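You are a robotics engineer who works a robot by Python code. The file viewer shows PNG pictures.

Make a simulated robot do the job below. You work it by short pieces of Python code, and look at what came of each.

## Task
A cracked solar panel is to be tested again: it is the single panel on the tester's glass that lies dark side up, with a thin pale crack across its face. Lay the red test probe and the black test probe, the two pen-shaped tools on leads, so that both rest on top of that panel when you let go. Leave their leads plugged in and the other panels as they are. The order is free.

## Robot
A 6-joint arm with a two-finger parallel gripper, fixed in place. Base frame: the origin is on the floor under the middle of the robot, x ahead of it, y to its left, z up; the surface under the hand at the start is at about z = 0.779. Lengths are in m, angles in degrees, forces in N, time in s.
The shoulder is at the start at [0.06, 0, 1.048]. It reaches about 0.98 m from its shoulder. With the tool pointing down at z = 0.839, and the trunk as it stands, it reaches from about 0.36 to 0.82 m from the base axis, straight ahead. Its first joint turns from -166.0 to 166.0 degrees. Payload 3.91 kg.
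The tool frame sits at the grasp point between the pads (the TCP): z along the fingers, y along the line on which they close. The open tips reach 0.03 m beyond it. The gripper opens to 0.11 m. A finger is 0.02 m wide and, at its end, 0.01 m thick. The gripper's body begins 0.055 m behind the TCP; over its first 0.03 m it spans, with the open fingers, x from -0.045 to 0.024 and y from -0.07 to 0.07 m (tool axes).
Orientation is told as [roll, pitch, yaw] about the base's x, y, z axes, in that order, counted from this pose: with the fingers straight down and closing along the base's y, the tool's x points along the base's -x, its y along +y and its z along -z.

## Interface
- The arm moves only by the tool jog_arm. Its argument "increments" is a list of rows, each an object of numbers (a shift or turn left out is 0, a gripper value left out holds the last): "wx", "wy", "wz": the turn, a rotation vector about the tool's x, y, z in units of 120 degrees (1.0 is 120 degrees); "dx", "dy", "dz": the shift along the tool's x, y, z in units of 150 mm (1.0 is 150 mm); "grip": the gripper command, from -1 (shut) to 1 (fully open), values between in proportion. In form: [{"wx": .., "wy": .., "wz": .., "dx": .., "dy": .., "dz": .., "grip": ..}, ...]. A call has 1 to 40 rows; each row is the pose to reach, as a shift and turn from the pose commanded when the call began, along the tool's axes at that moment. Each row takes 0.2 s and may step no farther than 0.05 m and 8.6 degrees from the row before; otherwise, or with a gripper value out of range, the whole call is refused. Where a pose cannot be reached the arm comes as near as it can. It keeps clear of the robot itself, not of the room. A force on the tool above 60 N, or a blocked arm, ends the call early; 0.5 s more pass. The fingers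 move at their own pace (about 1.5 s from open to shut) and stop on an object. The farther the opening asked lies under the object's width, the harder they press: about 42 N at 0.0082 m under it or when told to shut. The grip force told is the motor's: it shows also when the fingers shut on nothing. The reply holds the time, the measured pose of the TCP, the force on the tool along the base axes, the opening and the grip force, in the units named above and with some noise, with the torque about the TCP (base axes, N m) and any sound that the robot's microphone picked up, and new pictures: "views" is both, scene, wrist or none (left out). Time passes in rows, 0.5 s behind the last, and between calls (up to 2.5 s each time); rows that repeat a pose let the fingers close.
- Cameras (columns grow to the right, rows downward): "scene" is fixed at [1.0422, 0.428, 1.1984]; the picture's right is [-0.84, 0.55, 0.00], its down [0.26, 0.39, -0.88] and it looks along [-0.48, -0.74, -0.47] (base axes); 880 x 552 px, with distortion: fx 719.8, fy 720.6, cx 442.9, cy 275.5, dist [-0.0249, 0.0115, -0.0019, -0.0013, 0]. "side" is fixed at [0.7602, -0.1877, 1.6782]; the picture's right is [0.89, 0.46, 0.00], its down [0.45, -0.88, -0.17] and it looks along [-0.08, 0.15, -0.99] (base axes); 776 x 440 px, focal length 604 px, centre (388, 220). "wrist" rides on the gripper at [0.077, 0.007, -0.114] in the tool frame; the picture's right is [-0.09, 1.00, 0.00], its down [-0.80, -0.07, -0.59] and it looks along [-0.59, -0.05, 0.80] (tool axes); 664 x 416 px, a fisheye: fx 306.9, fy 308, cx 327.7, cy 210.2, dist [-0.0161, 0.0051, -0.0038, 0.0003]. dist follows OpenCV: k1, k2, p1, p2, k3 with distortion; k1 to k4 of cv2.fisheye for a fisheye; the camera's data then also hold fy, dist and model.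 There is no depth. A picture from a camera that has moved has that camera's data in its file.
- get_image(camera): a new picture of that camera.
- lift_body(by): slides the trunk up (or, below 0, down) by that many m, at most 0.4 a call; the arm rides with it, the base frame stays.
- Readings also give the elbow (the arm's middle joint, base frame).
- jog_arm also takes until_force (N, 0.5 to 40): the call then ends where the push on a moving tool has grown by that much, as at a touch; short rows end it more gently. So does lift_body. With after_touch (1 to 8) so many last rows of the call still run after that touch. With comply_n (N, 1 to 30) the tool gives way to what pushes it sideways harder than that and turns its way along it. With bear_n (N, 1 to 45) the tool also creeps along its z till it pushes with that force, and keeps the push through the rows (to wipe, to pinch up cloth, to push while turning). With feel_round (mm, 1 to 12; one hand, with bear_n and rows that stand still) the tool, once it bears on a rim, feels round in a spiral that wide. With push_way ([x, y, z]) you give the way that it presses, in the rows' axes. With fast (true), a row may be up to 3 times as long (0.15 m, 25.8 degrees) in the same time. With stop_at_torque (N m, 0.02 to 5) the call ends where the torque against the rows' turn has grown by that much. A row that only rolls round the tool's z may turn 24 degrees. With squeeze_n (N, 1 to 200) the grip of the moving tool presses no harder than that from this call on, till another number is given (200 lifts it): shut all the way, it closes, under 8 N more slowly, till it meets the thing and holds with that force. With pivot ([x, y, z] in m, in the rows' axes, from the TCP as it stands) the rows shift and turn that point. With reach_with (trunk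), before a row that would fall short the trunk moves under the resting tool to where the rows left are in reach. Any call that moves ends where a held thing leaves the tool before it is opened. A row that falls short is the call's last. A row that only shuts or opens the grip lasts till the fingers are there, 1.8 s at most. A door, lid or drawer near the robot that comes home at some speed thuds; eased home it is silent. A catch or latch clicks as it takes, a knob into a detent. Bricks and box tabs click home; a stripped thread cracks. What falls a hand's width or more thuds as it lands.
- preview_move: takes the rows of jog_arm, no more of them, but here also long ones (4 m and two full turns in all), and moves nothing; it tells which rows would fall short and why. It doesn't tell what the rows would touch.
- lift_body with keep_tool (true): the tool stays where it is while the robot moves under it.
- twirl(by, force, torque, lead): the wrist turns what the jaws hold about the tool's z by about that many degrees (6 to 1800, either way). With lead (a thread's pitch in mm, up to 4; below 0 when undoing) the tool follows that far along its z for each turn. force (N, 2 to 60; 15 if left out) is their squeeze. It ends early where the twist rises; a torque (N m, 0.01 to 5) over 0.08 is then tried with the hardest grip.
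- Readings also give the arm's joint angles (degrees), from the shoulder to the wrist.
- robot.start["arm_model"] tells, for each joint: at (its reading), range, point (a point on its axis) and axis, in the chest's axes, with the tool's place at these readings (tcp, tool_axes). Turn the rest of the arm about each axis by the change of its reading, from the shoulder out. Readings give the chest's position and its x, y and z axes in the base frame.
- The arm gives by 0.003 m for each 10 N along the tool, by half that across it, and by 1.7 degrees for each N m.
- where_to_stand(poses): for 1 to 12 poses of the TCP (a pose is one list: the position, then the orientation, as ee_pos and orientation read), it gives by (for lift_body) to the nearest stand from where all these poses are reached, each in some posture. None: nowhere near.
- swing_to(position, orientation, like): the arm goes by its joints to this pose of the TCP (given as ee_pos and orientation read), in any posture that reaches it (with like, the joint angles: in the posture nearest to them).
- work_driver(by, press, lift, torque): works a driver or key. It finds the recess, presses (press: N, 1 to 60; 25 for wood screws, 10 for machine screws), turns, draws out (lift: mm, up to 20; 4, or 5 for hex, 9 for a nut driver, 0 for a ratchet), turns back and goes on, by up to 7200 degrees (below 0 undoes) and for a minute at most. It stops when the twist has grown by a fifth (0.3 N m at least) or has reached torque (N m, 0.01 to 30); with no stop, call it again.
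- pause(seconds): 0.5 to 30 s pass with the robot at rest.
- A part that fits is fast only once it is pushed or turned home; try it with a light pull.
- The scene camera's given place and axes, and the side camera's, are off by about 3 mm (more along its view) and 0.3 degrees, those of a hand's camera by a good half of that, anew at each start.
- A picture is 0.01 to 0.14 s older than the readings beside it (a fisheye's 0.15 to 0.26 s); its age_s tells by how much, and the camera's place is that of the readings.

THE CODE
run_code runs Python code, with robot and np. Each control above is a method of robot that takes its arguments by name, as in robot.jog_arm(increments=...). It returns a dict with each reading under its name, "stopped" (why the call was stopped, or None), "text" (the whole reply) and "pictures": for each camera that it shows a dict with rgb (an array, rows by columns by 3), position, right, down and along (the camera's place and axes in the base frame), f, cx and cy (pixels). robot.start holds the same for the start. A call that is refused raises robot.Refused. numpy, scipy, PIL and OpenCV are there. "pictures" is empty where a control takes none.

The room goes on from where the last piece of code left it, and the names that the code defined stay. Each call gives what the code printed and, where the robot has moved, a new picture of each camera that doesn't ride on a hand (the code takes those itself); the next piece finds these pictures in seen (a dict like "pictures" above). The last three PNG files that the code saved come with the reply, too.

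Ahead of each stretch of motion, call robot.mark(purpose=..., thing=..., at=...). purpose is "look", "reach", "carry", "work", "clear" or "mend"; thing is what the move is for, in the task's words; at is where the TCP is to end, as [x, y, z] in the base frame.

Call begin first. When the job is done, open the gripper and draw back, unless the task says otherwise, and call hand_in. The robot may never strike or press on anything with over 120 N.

Request:
begin()

```text
The code runs in /workdir/runs/start0.
t: 0.0
ee_pos: [0.2978, -0.3152, 0.96]
orientation: [0.0, 0.0, 0.0]
contact_force: [0.4, -0.2, -0.2]
torque: [-0.04, -0.01, 0.0]
grip_width: 0.1098
gripper_force: 0.0
joint angles: [53.0, 13.7, 0.0, 127.0, 0.0, 39.3, -52.9]
elbow: [0.1376, -0.1031, 1.4292]
trunk travel left (down, up): [-0.473, 0.137]
chest position: [0.0008, -0.0003, 1.0482]
chest axes: [[1.0, -0.0001, 0.0], [0.0001, 1.0, 0.0], [0.0, 0.0, 1.0]]
at 0 s; pictures: scene, side
```

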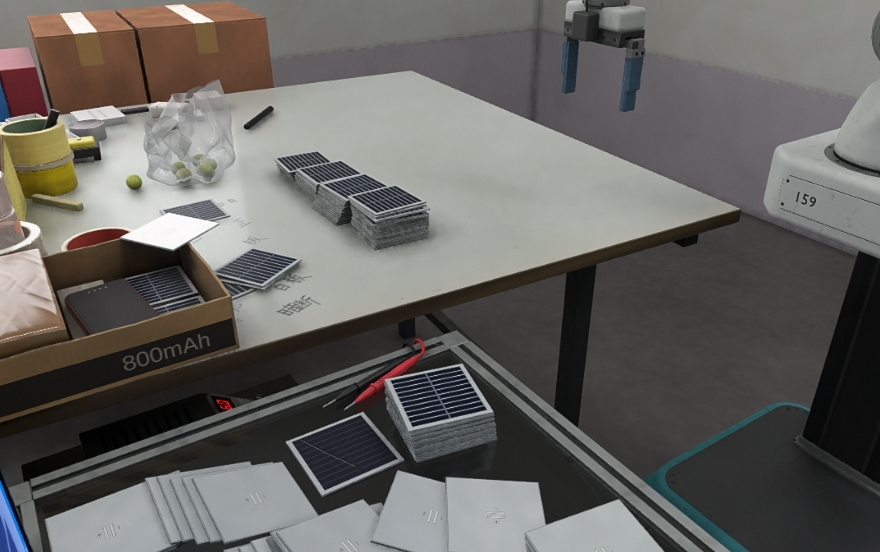

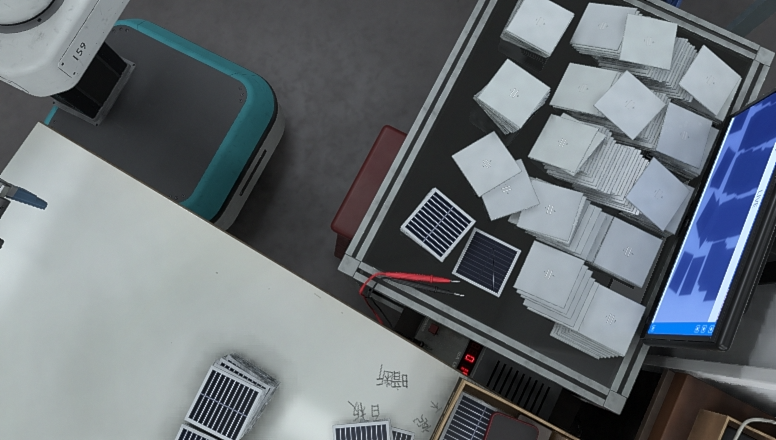

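```python
import cv2, json
from PIL import Image
print(robot.start.keys())
print(robot.start['arm_model'])
P=robot.start['pictures']
for k,v in P.items():
    print(k,{a:b for a,b in v.items() if a!='rgb'})
def crop(img,x0,y0,x1,y1,s,name):
    c=img[y0:y1,x0:x1]
    c=cv2.resize(c,None,fx=s,fy=s,interpolation=cv2.INTER_CUBIC)
    Image.fromarray(c).save(name)
crop(P['scene']['rgb'],270,320,510,510,5,'a.png')
crop(P['side']['rgb'],330,180,540,350,6,'b.png')
w=robot.get_image(camera='wrist')
print(w['text'])
Image.fromarray(w['pictures']['wrist']['rgb']).save('c.png')
print({a:b for a,b in w['pictures']['wrist'].items() if a!='rgb'})
```

```text
dict_keys(['stopped', 'text', 't', 'ee_pos', 'orientation', 'contact_force', 'torque', 'grip_width', 'gripper_force', 'joint angles', 'elbow', 'trunk travel left (down, up)', 'chest position', 'chest axes', 'pictures', 'arm_model'])
{'at': [52.95, 13.68, 0.0, 127.05, 0.0, 39.27, -52.94], 'range': [[-164.0, 164.0], [-84.0, 118.0], [0.0, 0.0], [2.0, 147.0], [-164.0, 164.0], [-115.0, 115.0], [-172.0, 172.0]], 'point': [[0.06, 0.0, -0.1598], [0.06, 0.0, 0.0002], [0.077, -0.0226, 0.1168], [0.1391, -0.1048, 0.3799], [0.2019, -0.188, 0.3122], [0.2978, -0.3151, 0.1174], [0.2978, -0.3151, 0.0474]], 'axis': [[0.0, 0.0, -1.0], [0.7981, 0.6025, 0.0], [0.0, 0.0, 0.0], [0.7981, 0.6025, 0.0], [0.3814, -0.5053, -0.7741], [0.7981, 0.6025, 0.0], [0.0001, -0.0001, -1.0]], 'slides': [False, False, False, False, False, False, False], 'tcp': [0.2978, -0.3151, -0.0876], 'tool_axes': [[-1.0, 0.0001, -0.0001], [0.0001, 1.0, -0.0001], [0.0001, -0.0001, -1.0]]}
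scene {'position': array([1.0422, 0.428 , 1.1984]), 'right': array([-0.8371,  0.5471,  0.    ]), 'down': array([ 0.2562,  0.3921, -0.8835]), 'along': array([-0.4833, -0.7396, -0.4684]), 'f': 719.8, 'cx': 442.9, 'cy': 275.5, 'fy': 720.6, 'dist': array([-0.0249,  0.0115, -0.0019, -0.0013,  0.    ]), 'model': 'radial', 'age_s': 0.018}
wrist {'position': array([ 0.2217, -0.3089,  1.0734]), 'right': array([0.087 , 0.9962, 0.0015]), 'down': array([ 0.8018, -0.0709,  0.5934]), 'along': array([ 0.5913, -0.0504, -0.8049]), 'f': 306.9, 'cx': 327.7, 'cy': 210.2, 'fy': 308.0, 'dist': array([-0.0161,  0.0051, -0.0038,  0.0003]), 'model': 'fisheye', 'age_s': 0.198}
side {'position': array([ 0.7602, -0.1877,  1.6782]), 'right': array([0.8881, 0.4596, 0.    ]), 'down': array([ 0.4529, -0.8752, -0.1702]), 'along': array([-0.0782,  0.1511, -0.9854]), 'f': 604.4, 'cx': 388.0, 'cy': 220.0, 'age_s': 0.016}
taken
{'position': array([ 0.2217, -0.3089,  1.0734]), 'right': array([0.087 , 0.9962, 0.0015]), 'down': array([ 0.8018, -0.0709,  0.5934]), 'along': array([ 0.5913, -0.0504, -0.8049]), 'f': 306.9, 'cx': 327.7, 'cy': 210.2, 'fy': 308.0, 'dist': array([-0.0161,  0.0051, -0.0038,  0.0003]), 'model': 'fisheye', 'age_s': 0.198}
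at 0 s; pictures: a.png, b.png, c.png
```

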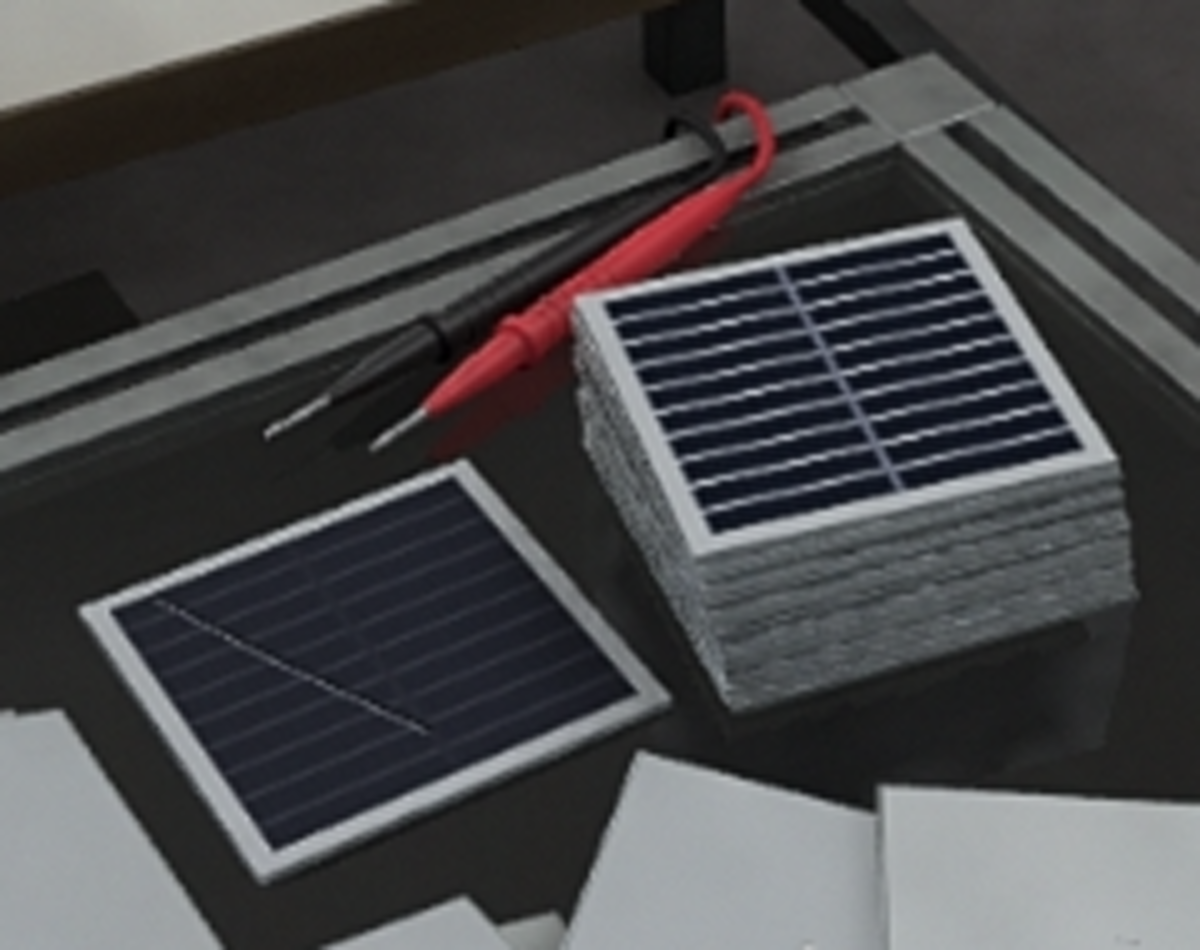

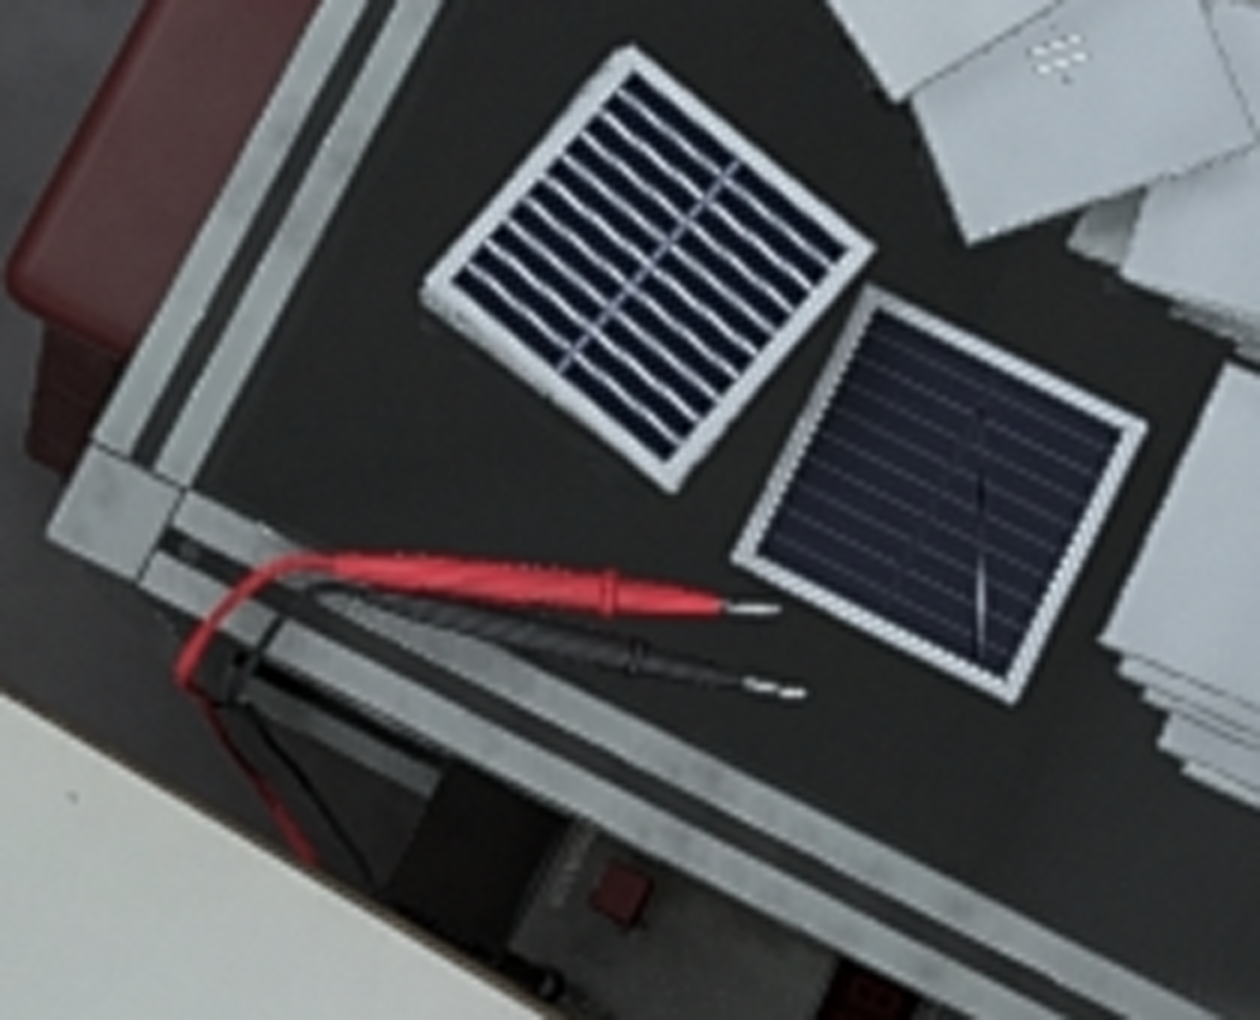

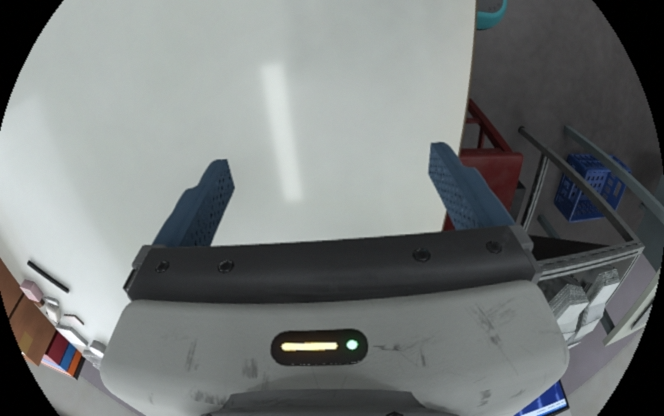

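```python
def ray(c,u,v):
    K=np.array([[c['f'],0,c['cx']],[0,c.get('fy',c['f']),c['cy']],[0,0,1.]])
    p=np.array([[[u,v]]],float)
    if c.get('model')=='fisheye':
        n=cv2.fisheye.undistortPoints(p,K,np.array(c['dist'],float))[0,0]
    elif 'dist' in c:
        n=cv2.undistortPoints(p,K,np.array(c['dist'],float))[0,0]
    else:
        n=np.array([(u-c['cx'])/c['f'],(v-c['cy'])/c['f']])
    d=n[0]*np.array(c['right'])+n[1]*np.array(c['down'])+np.array(c['along'])
    return np.array(c['position'],float),d/np.linalg.norm(d)
def proj(c,X):
    X=np.atleast_2d(np.array(X,float))
    R=np.array([c['right'],c['down'],c['along']])
    Y=(X-np.array(c['position']))@R.T
    K=np.array([[c['f'],0,c['cx']],[0,c.get('fy',c['f']),c['cy']],[0,0,1.]])
    if c.get('model')=='fisheye':
        return cv2.fisheye.projectPoints(Y.reshape(-1,1,3),np.zeros(3),np.zeros(3),K,np.array(c['dist'],float))[0].reshape(-1,2)
    return cv2.projectPoints(Y,np.zeros(3),np.zeros(3),K,np.array(c.get('dist',np.zeros(5)),float))[0].reshape(-1,2)
def tri(rs):
    A=np.zeros((3,3));b=np.zeros(3)
    for o,d in rs:
        M=np.eye(3)-np.outer(d,d);A+=M;b+=M@o
    X=np.linalg.solve(A,b)
    return X,[float(np.linalg.norm(np.cross(X-o,d))) for o,d in rs]
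def onz(c,u,v,z):
    o,d=ray(c,u,v);return o+d*(z-o[2])/d[2]
sc,sd=P['scene'],P['side']
A=lambda x,y:(270+(x+.5)/5-.5,320+(y+.5)/5-.5)
B=lambda x,y:(330+(x+.5)/6-.5,180+(y+.5)/6-.5)
pts={'pan_a':((463,459),(731,558)),'pan_b':((79,611),(1014,704)),'pan_c':((264,878),(1148,425)),'pan_d':((671,698),(868,283)),
'st_a':((574,298),(673,491)),'st_b':((697,556),(877,247)),'st_c':((1116,457),(632,43)),'st_d':((960,218),(424,287)),
'red_tip':((373,448),(780,609)),'red_nose':((428,410),(724,606)),'red_ring':((520,338),(609,594)),'red_tail':((752,178),(335,565)),
'blk_tip':((266,436),(804,693)),'blk_nose':((330,397),(744,683)),'blk_ring':((433,338),(637,659)),'blk_tail':((700,172),(335,597)),
'frame_out':((932,53),(47,536)),'frame_in':((900,143),(186,490)),'fr2':((995,103),(92,438)),'fr3':((838,88),(138,582))}
T={}
np.set_printoptions(precision=4,suppress=True)
for k,(a,b) in pts.items():
    X,e=tri([ray(sc,*A(*a)),ray(sd,*B(*b))]);T[k]=X
    print(k,X,np.round(e,4))
crop(P['scene']['rgb'],310,325,440,420,9,'a.png')
crop(P['side']['rgb'],345,255,475,345,9,'b.png')
```

```text
pan_a [ 0.8086 -0.0739  0.7603] [0.0017 0.0017]
pan_b [ 0.8875 -0.074   0.7598] [0.0022 0.0022]
pan_c [0.8874 0.0053 0.7603] [0.0021 0.0021]
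pan_d [0.8087 0.0053 0.7604] [0.0015 0.0015]
st_a [ 0.7863 -0.0693  0.792 ] [0.0024 0.0024]
st_b [0.8046 0.008  0.7923] [0.0019 0.0019]
st_c [0.7281 0.0262 0.7924] [0.0013 0.0013]
st_d [ 0.7092 -0.0521  0.7909] [0.0022 0.0022]
red_tip [ 0.8246 -0.0803  0.7656] [0.002 0.002]
red_nose [ 0.8111 -0.0857  0.7653] [0.0028 0.0028]
red_ring [ 0.7846 -0.0964  0.765 ] [0.0023 0.0023]
red_tail [ 0.7182 -0.1205  0.7646] [0.0044 0.0044]
blk_tip [ 0.8394 -0.0963  0.7643] [0.0019 0.0019]
blk_nose [ 0.8244 -0.1007  0.7644] [0.0025 0.0025]
blk_ring [ 0.7982 -0.1077  0.7635] [0.0022 0.0022]
blk_tail [ 0.7237 -0.1286  0.7638] [0.0023 0.0023]
frame_out [ 0.6512 -0.1479  0.7584] [0.0027 0.0027]
frame_in [ 0.6773 -0.1214  0.7582] [0.0024 0.0024]
fr2 [ 0.6508 -0.1212  0.7594] [0.0014 0.0014]
fr3 [ 0.6771 -0.1475  0.7583] [0.0028 0.0028]
at 0 s; pictures: a.png, b.png
```

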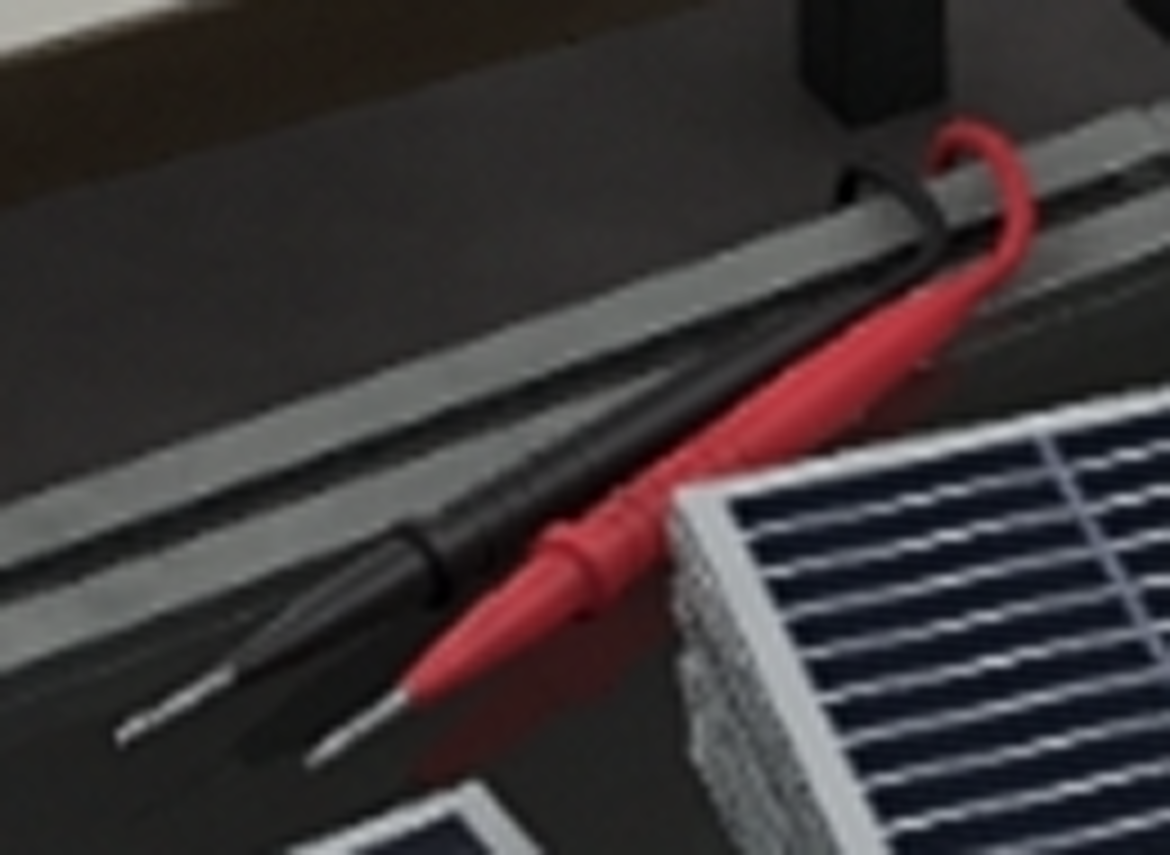

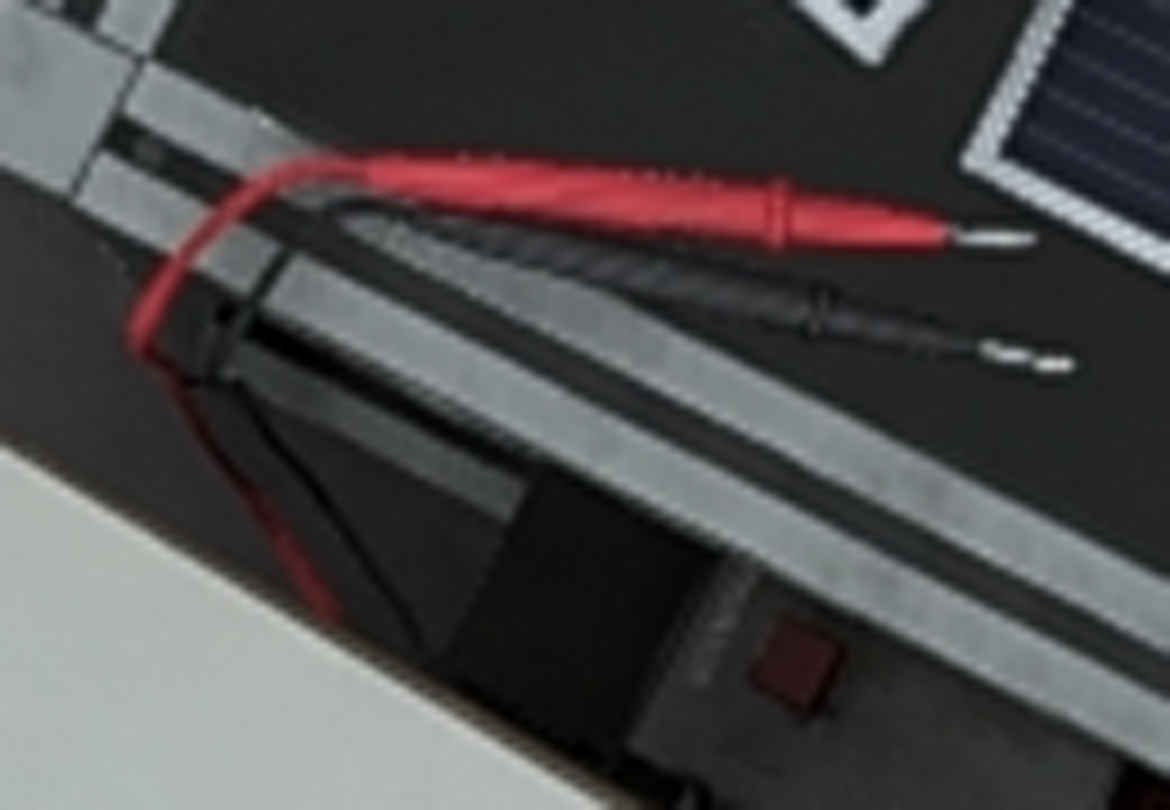

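```python
from scipy.spatial.transform import Rotation as Rot, Slerp
def avg(cam,n=8):
    ims=[robot.get_image(camera=cam)['pictures'][cam] for _ in range(n)]
    c=dict(ims[-1]);c['rgb']=np.mean([i['rgb'].astype(float) for i in ims],0).round().astype(np.uint8);return c
def ortho(c,z,x0,x1,y0,y1,res,name=None,grid=0.02,gamma=0.7):
    xs=np.arange(x0,x1,res);ys=np.arange(y1,y0,-res)
    X,Y=np.meshgrid(xs,ys)
    uv=proj(c,np.c_[X.ravel(),Y.ravel(),np.full(X.size,z)]).reshape(*X.shape,2).astype(np.float32)
    im=cv2.remap(c['rgb'],uv[...,0],uv[...,1],cv2.INTER_CUBIC)
    im=(255*(im/255.)**gamma).astype(np.uint8)
    if grid:
        ov=im.copy()
        for x in np.arange(np.ceil(x0/grid)*grid,x1,grid):
            u=int(round((x-x0)/res));cv2.line(ov,(u,0),(u,im.shape[0]),(255,255,0),1);cv2.putText(im,'%.2f'%x,(u+2,12),0,0.4,(0,255,0),1);cv2.putText(ov,'%.2f'%x,(u+2,12),0,0.4,(0,255,0),1)
        for y in np.arange(np.ceil(y0/grid)*grid,y1,grid):
            v=int(round((y1-y)/res));cv2.line(ov,(0,v),(im.shape[1],v),(255,255,0),1);cv2.putText(im,'%.2f'%y,(2,v-2),0,0.4,(0,255,0),1);cv2.putText(ov,'%.2f'%y,(2,v-2),0,0.4,(0,255,0),1)
        im=cv2.addWeighted(im,0.75,ov,0.25,0)
    if name: Image.fromarray(im).save(name)
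    return im
sd0=avg('side');sc0=avg('scene');w0=avg('wrist',4)
ortho(sd0,0.762,0.64,0.96,-0.24,0.06,0.0003,'a.png')
crop(sc0['rgb'],540,0,670,125,8,'b.png')
crop(w0['rgb'],130,120,550,290,3,'c.png')
for p in (0,-8,-12,-15):
    print(p,robot.where_to_stand(poses=[[0.765,-0.11,0.79,0,p,18],[0.842,-0.04,0.792,0,p,45]])['text'])
```

```text
0 by: None
-8 by: None
-12 by: None
-15 by: None
at 0 s; pictures: scene, side, a.png, b.png, c.png
```

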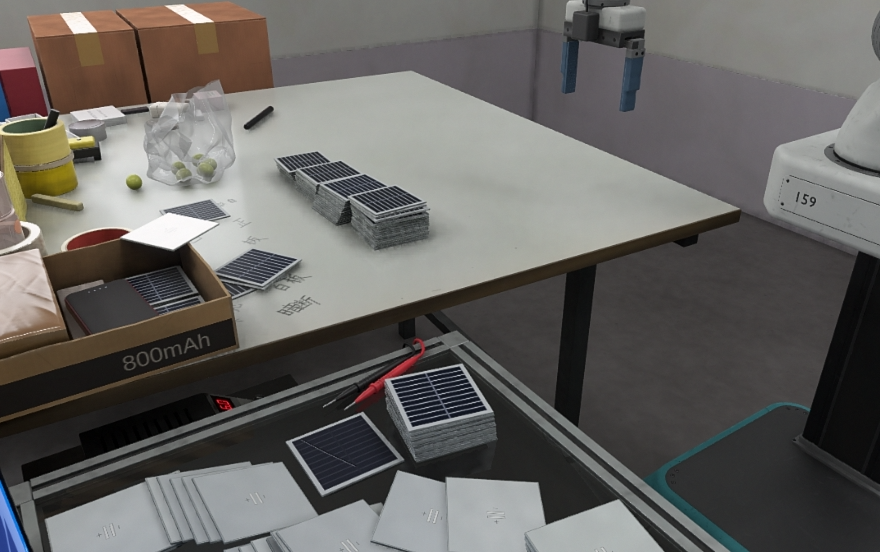

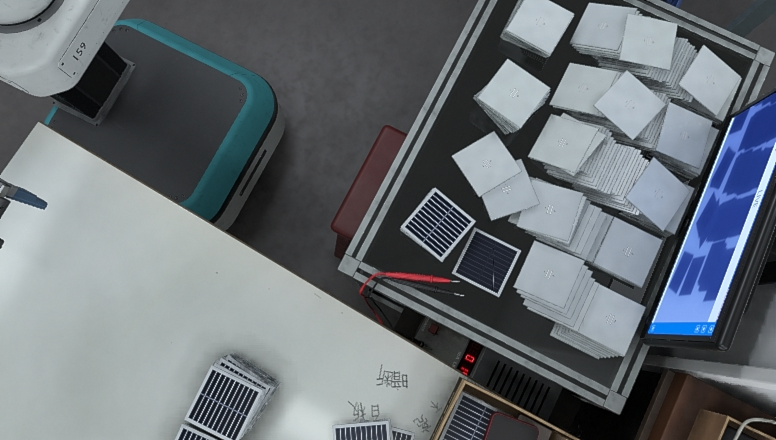

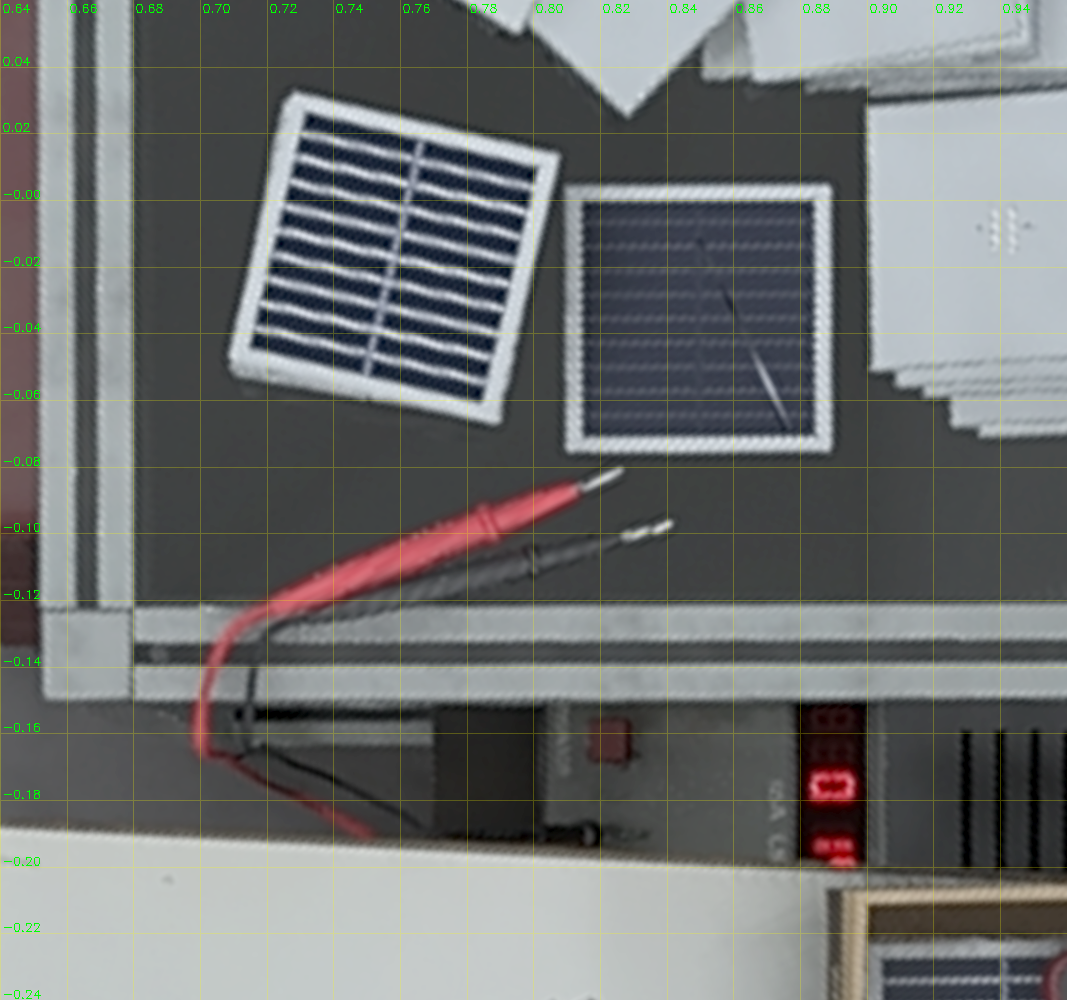

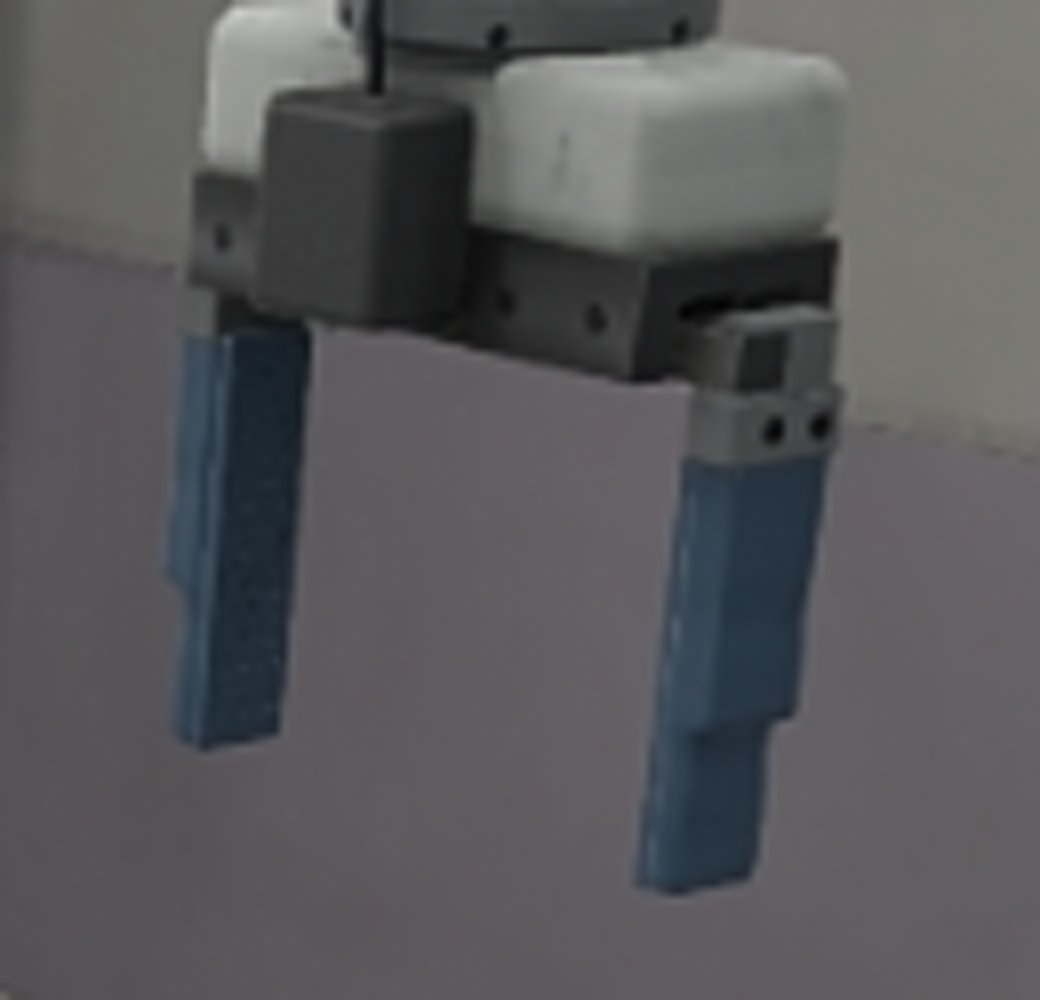

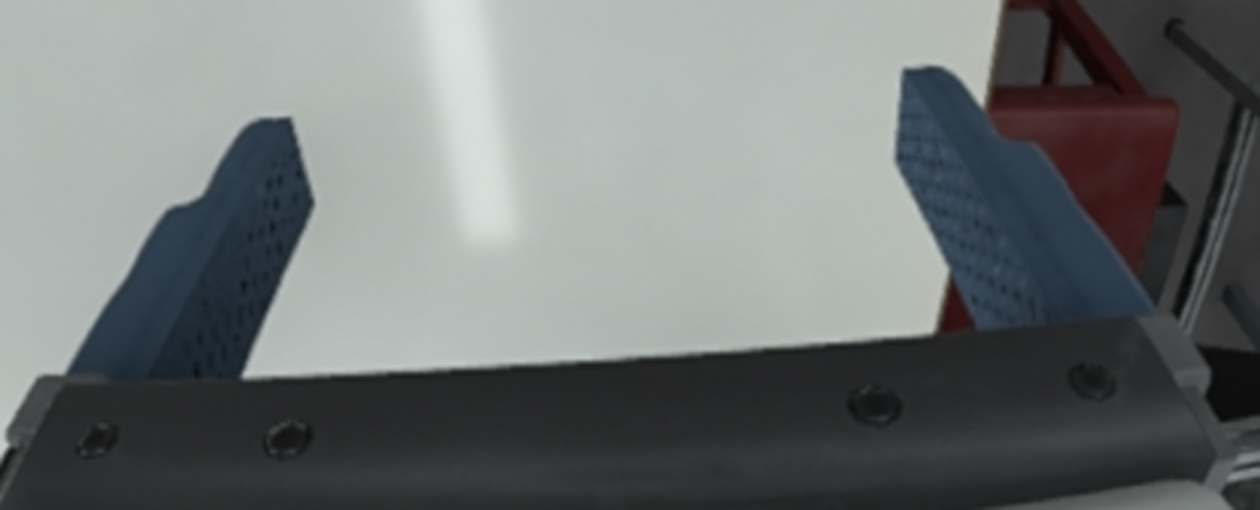

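```python
from scipy.optimize import least_squares
R0=np.diag([-1.,1,-1])
def Rof(o): return Rot.from_euler('xyz',o,degrees=True).as_matrix()@R0
def oof(R): return Rot.from_matrix(R@R0.T).as_euler('xyz',degrees=True)
AM=robot.start['arm_model']
def fk(q,chest):
    p=np.array(AM['tcp']);R=np.array(AM['tool_axes']).T
    for i in range(6,-1,-1):
        a=np.array(AM['axis'][i])
        if np.linalg.norm(a)<.5: continue
        M=Rot.from_rotvec(a/np.linalg.norm(a)*np.radians(q[i]-AM['at'][i])).as_matrix()
        c=np.array(AM['point'][i]);p=c+M@(p-c);R=M@R
    return p+chest,R
def ik(p,R,chest=np.array(robot.start['chest position']),q0=[10,60,0,60,0,50,-10]):
    def f(q):
        a,b=fk(q,chest);return np.r_[(a-p),0.2*Rot.from_matrix(b@R.T).as_rotvec(),1e-4*q[2]]
    r=least_squares(f,q0);return r.x.round(1),round(float(np.linalg.norm(r.fun)),4)
def row(p0,Rc,p,R,grip=None):
    d=Rc.T@(np.array(p)-p0)/0.15
    w=np.degrees(Rot.from_matrix(Rc.T@R).as_rotvec())/120
    r=dict(dx=d[0],dy=d[1],dz=d[2],wx=w[0],wy=w[1],wz=w[2])
    r={k:float(v) for k,v in r.items()}
    if grip is not None: r['grip']=float(grip)
    return r
p0=np.array(robot.start['ee_pos']);Rs=Rof(robot.start['orientation'])
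for pos,yaw in (([0.765,-0.11,0.79],18),([0.842,-0.04,0.792],45)):
  for p in (0,-10,-15,-20,-25,-30):
    print(pos,p,robot.where_to_stand(poses=[pos+[0,p,yaw]])['text'],ik(np.array(pos),Rof([0,p,yaw])), robot.preview_move(increments=[row(p0,Rs,pos,Rof([0,p,yaw]))])['text'])
```

```text
[0.765, -0.11, 0.79] 0 by: 0.0 (array([  8.8,  67.3,   0. ,  56.3,  -0. ,  56.4, -26.8]), 0.0) every row is in reach
[0.765, -0.11, 0.79] -10 by: 0.0 (array([ 10.2,  62.6,   0. ,  67.2,   7.1,  41.7, -33.1]), 0.0) every row is in reach
[0.765, -0.11, 0.79] -15 by: 0.0 (array([ 10.9,  60.8,   0. ,  71.7,  12.6,  34.9, -38.5]), 0.0) every row is in reach
[0.765, -0.11, 0.79] -20 by: 0.0 (array([ 11.6,  59.5,  -0. ,  75.8,  20.6,  28.7, -46.4]), 0.0) every row is in reach
[0.765, -0.11, 0.79] -25 by: 0.0 (array([ 12.4,  58.5,  -0. ,  79.5,  32.4,  23.5, -58.2]), 0.0) every row is in reach
[0.765, -0.11, 0.79] -30 by: 0.0 (array([ 13.1,  57.9,  -0. ,  82.7,  49.6,  19.8, -75.5]), 0.0) every row is in reach
[0.842, -0.04, 0.792] 0 by: None (array([  2.9,  88.4,   0. ,  11.2,  -0. ,  78.9, -47.9]), 0.0072) would fall short: row 1 (row 1: the arm is stretched; short by 0.012 m and 1.0 degrees; no clear posture reaches the last pose from here; it does with the tool turned by [-21.0, -21.0, 0.0] degrees about the base axes; with reach_with the robot looks for a place from which the rows are in reach)
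[0.842, -0.04, 0.792] -10 by: None (array([  4.9,  78.6,  -0. ,  32.2,   8.6,  63. , -53.4]), 0.0) every row is in reach
[0.842, -0.04, 0.792] -15 by: None (array([  5.9,  75.4,  -0. ,  39.7,  14. ,  56.1, -57.9]), 0.0) every row is in reach
[0.842, -0.04, 0.792] -20 by: None (array([  7. ,  73.2,  -0. ,  45.3,  20.4,  50.7, -63.4]), 0.0) every row is in reach
[0.842, -0.04, 0.792] -25 by: 0.0 (array([  8. ,  71.7,  -0. ,  49.8,  27.8,  46.4, -70.2]), 0.0) every row is in reach
[0.842, -0.04, 0.792] -30 by: 0.0 (array([  9. ,  70.6,   0. ,  53.4,  36.2,  43.2, -78. ]), 0.0) every row is in reach
at 0 s; pictures: scene, side
```

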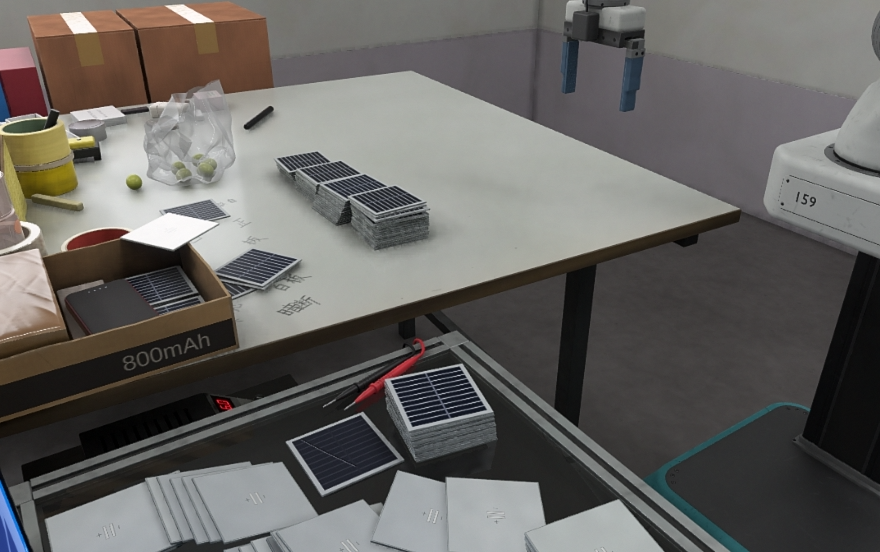

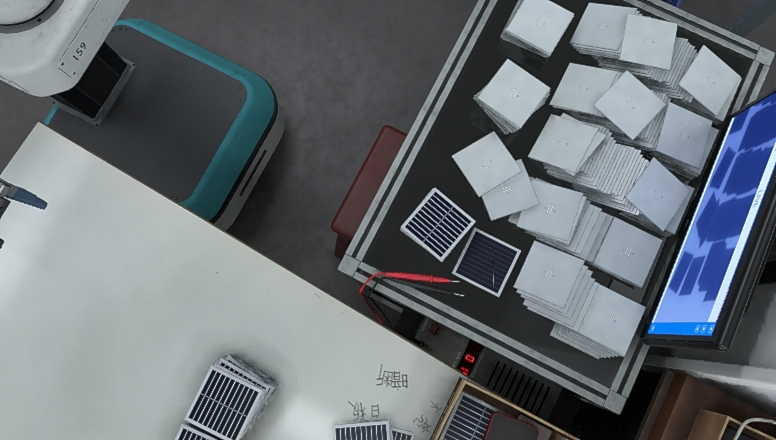

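```python
cmd={'p':np.array(robot.start['ee_pos'],float),'R':Rof(robot.start['orientation']),'g':1.0}
G=lambda w:-1+2*w/0.11
def tcp_of(F,R): return np.array(F,float)-0.03*R[:,2]
def ease(n): 
    t=np.arange(1,n+1)/n;return t*t*(3-2*t)
def line(p1,R1,n,g1=None,p0=None,Ra=None,s=None):
    p0=cmd['p'] if p0 is None else p0;Ra=cmd['R'] if Ra is None else Ra
    sl=Slerp([0,1],Rot.from_matrix([Ra,R1]));out=[]
    for t in (ease(n) if s is None else s):
        out.append((p0+(np.array(p1)-p0)*t,sl(min(t,1)).as_matrix(),None if g1 is None else cmd['g']+(g1-cmd['g'])*t))
    return out
def rows_of(path): return [row(cmd['p'],cmd['R'],p,R,g) for p,R,g in path]
def go(path,**kw):
    r=robot.jog_arm(increments=rows_of(path),**kw)
    if r['stopped']:
        cmd['p']=np.array(r['ee_pos'],float);cmd['R']=Rof(r['orientation'])
    else:
        cmd['p']=np.array(path[-1][0]);cmd['R']=path[-1][1]
    gs=[g for _,_,g in path if g is not None]
    if gs: cmd['g']=gs[-1]
    print(r['text']);return r
Rg=Rof([0,-11,18])
pre=tcp_of([0.767,-0.1105,0.803],Rg)
path=line(pre,Rg,18,G(0.04))
print(robot.preview_move(increments=rows_of(path))['text'])
robot.mark(purpose='reach',thing='red and black test probes',at=[float(v) for v in pre])
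r=go(path)
w1=avg('wrist',6)
Image.fromarray(cv2.resize(w1['rgb'],None,fx=2,fy=2,interpolation=cv2.INTER_CUBIC)).save('a.png')
ortho(w1,0.764,0.68,0.90,-0.19,-0.04,0.0002,'b.png')
```

```text
every row is in reach
t: 4.2
ee_pos: [0.763, -0.1116, 0.8321]
orientation: [0.2, -11.1, 18.1]
contact_force: [0.3, 0.7, -0.9]
torque: [0.01, -0.04, 0.01]
grip_width: 0.0392
gripper_force: 0.1
joint angles: [10.6, 57.9, 0.0, 69.5, 7.9, 43.1, -34.1]
elbow: [0.4116, -0.066, 1.2288]
joints allow a turn about the tool's z of: [200.0, -140.0]
trunk travel left (down, up): [-0.473, 0.137]
chest position: [0.0011, -0.0003, 1.0482]
chest axes: [[1.0, -0.0001, -0.0003], [0.0001, 1.0, 0.0], [0.0003, 0.0, 1.0]]
at 4 s; pictures: scene, side, a.png, b.png
```

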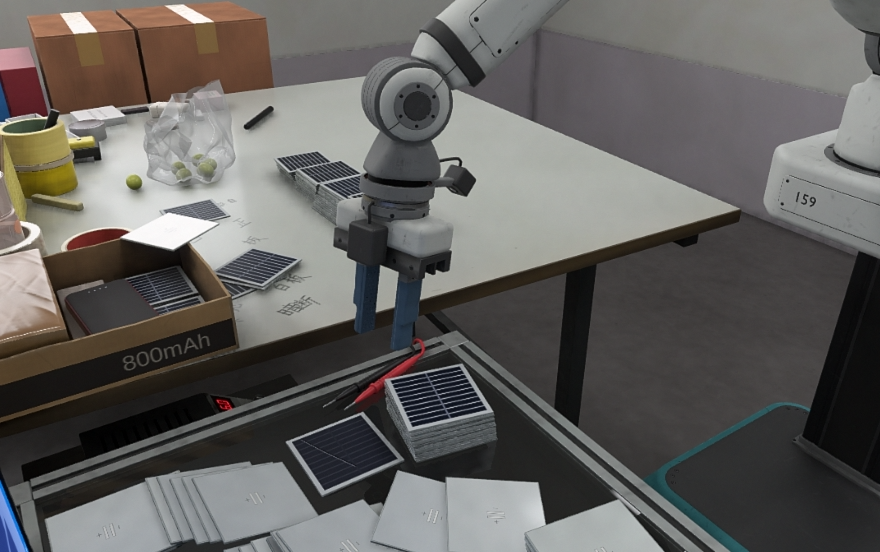

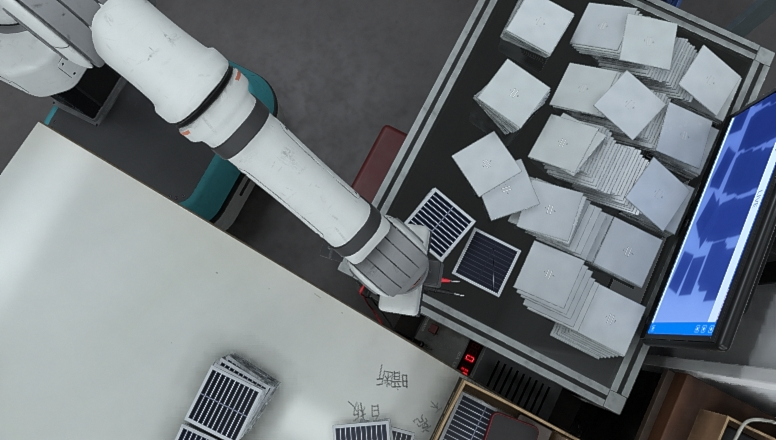

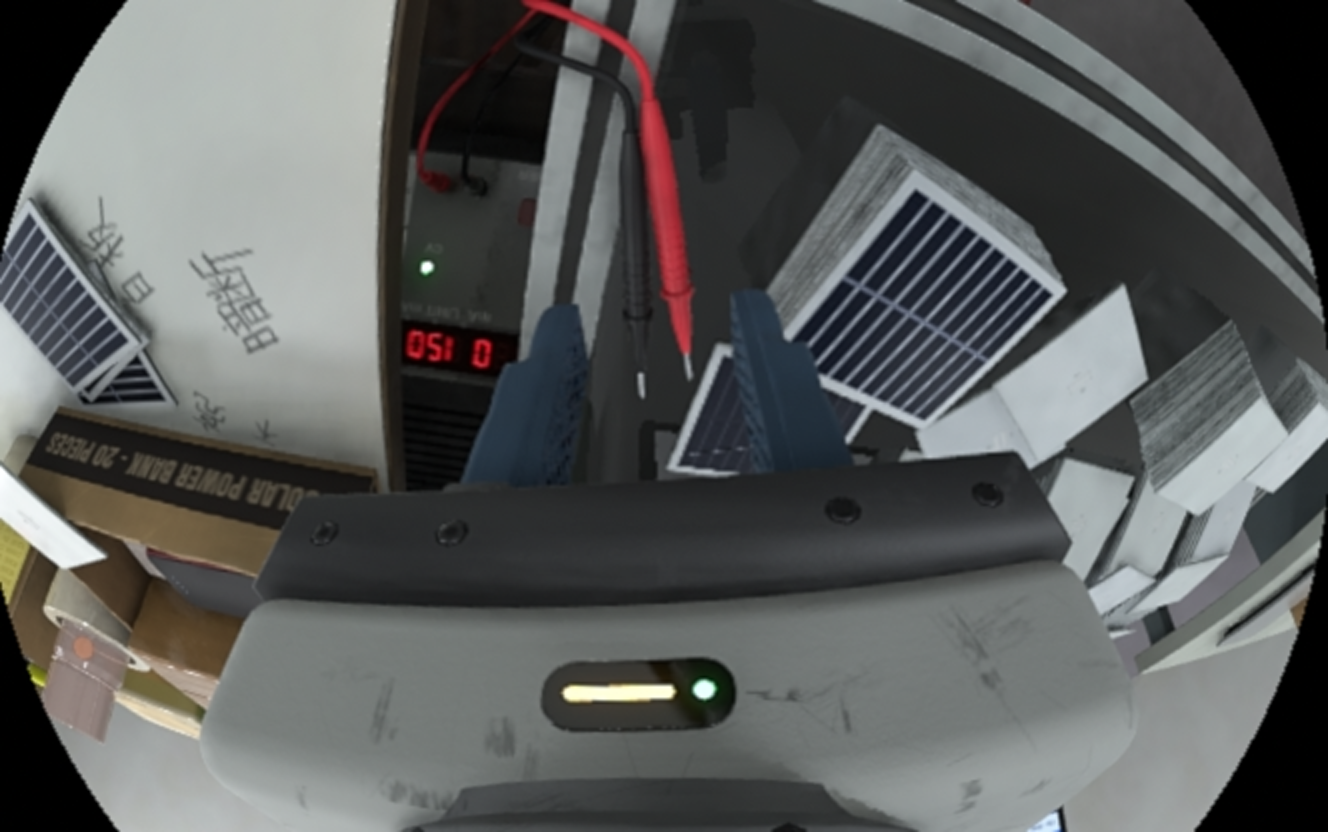

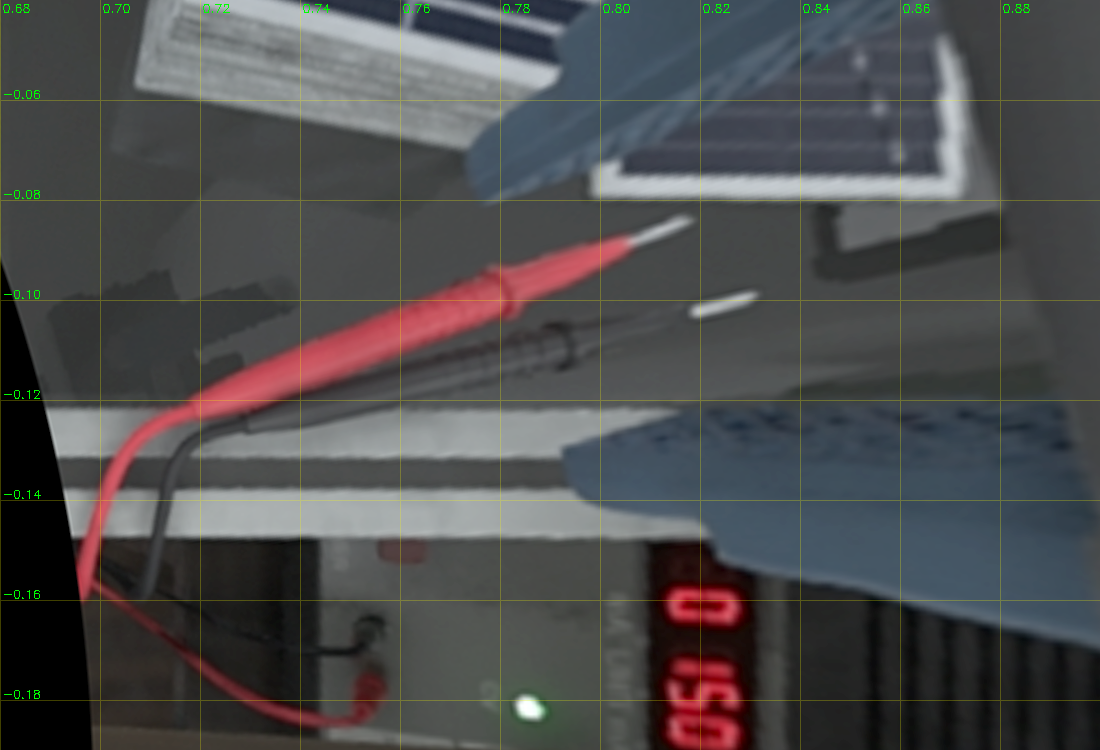

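```python
sc1=avg('scene');sd1=avg('side')
r1=r
def gam(im,g=0.65): return (255*(im/255.)**g).astype(np.uint8)
crop(gam(w1['rgb']),250,30,410,245,5,'a.png')
crop(gam(w1['rgb']),370,50,600,245,5,'b.png')
crop(gam(sc1['rgb']),340,290,440,370,10,'c.png')
print({a:b for a,b in w1.items() if a!='rgb'})
Rm=Rof(r1['orientation']);pm=np.array(r1['ee_pos'])
for sx in (1,-1):
  for sy in (1,-1):
    X=pm+Rm@np.array([sx*0.01,sy*0.0196,0.03])
    print(sx,sy,(proj(sc1,X)[0]+.5-[340,290])*10-.5,(proj(w1,X)[0]+.5-[250,30])*5-.5)
    X=p0+Rs@np.array([sx*0.01,sy*0.055,0.03])
    print('  start',(proj(sc0,X)[0]+.5-[540,0])*8-.5,(proj(w0,X)[0]+.5-[130,120])*3-.5)
```

```text
{'position': array([ 0.668 , -0.1348,  0.9287]), 'right': array([-0.2277,  0.9735,  0.0184]), 'down': array([0.6602, 0.1404, 0.7378]), 'along': array([ 0.7157,  0.1802, -0.6747]), 'f': 306.9, 'cx': 327.7, 'cy': 210.2, 'fy': 308.0, 'dist': array([-0.0161,  0.0051, -0.0038,  0.0003]), 'model': 'fisheye', 'age_s': 0.186}
1 1 [593.0342 592.1162] [564.6486 585.1454]
  start [691.4599 905.8645] [902.7667  67.8716]
1 -1 [306.0442 458.9555] [186.8909 615.425 ]
  start [262.2232 773.3959] [285.7233 116.9555]
-1 1 [456.5814 647.0558] [570.1924 751.4471]
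  start [608.9695 922.7512] [894.3614 166.2144]
-1 -1 [167.6172 509.3738] [214.911  777.9165]
  start [181.924  787.8248] [311.8977 209.9338]
at 4 s; pictures: a.png, b.png, c.png
```

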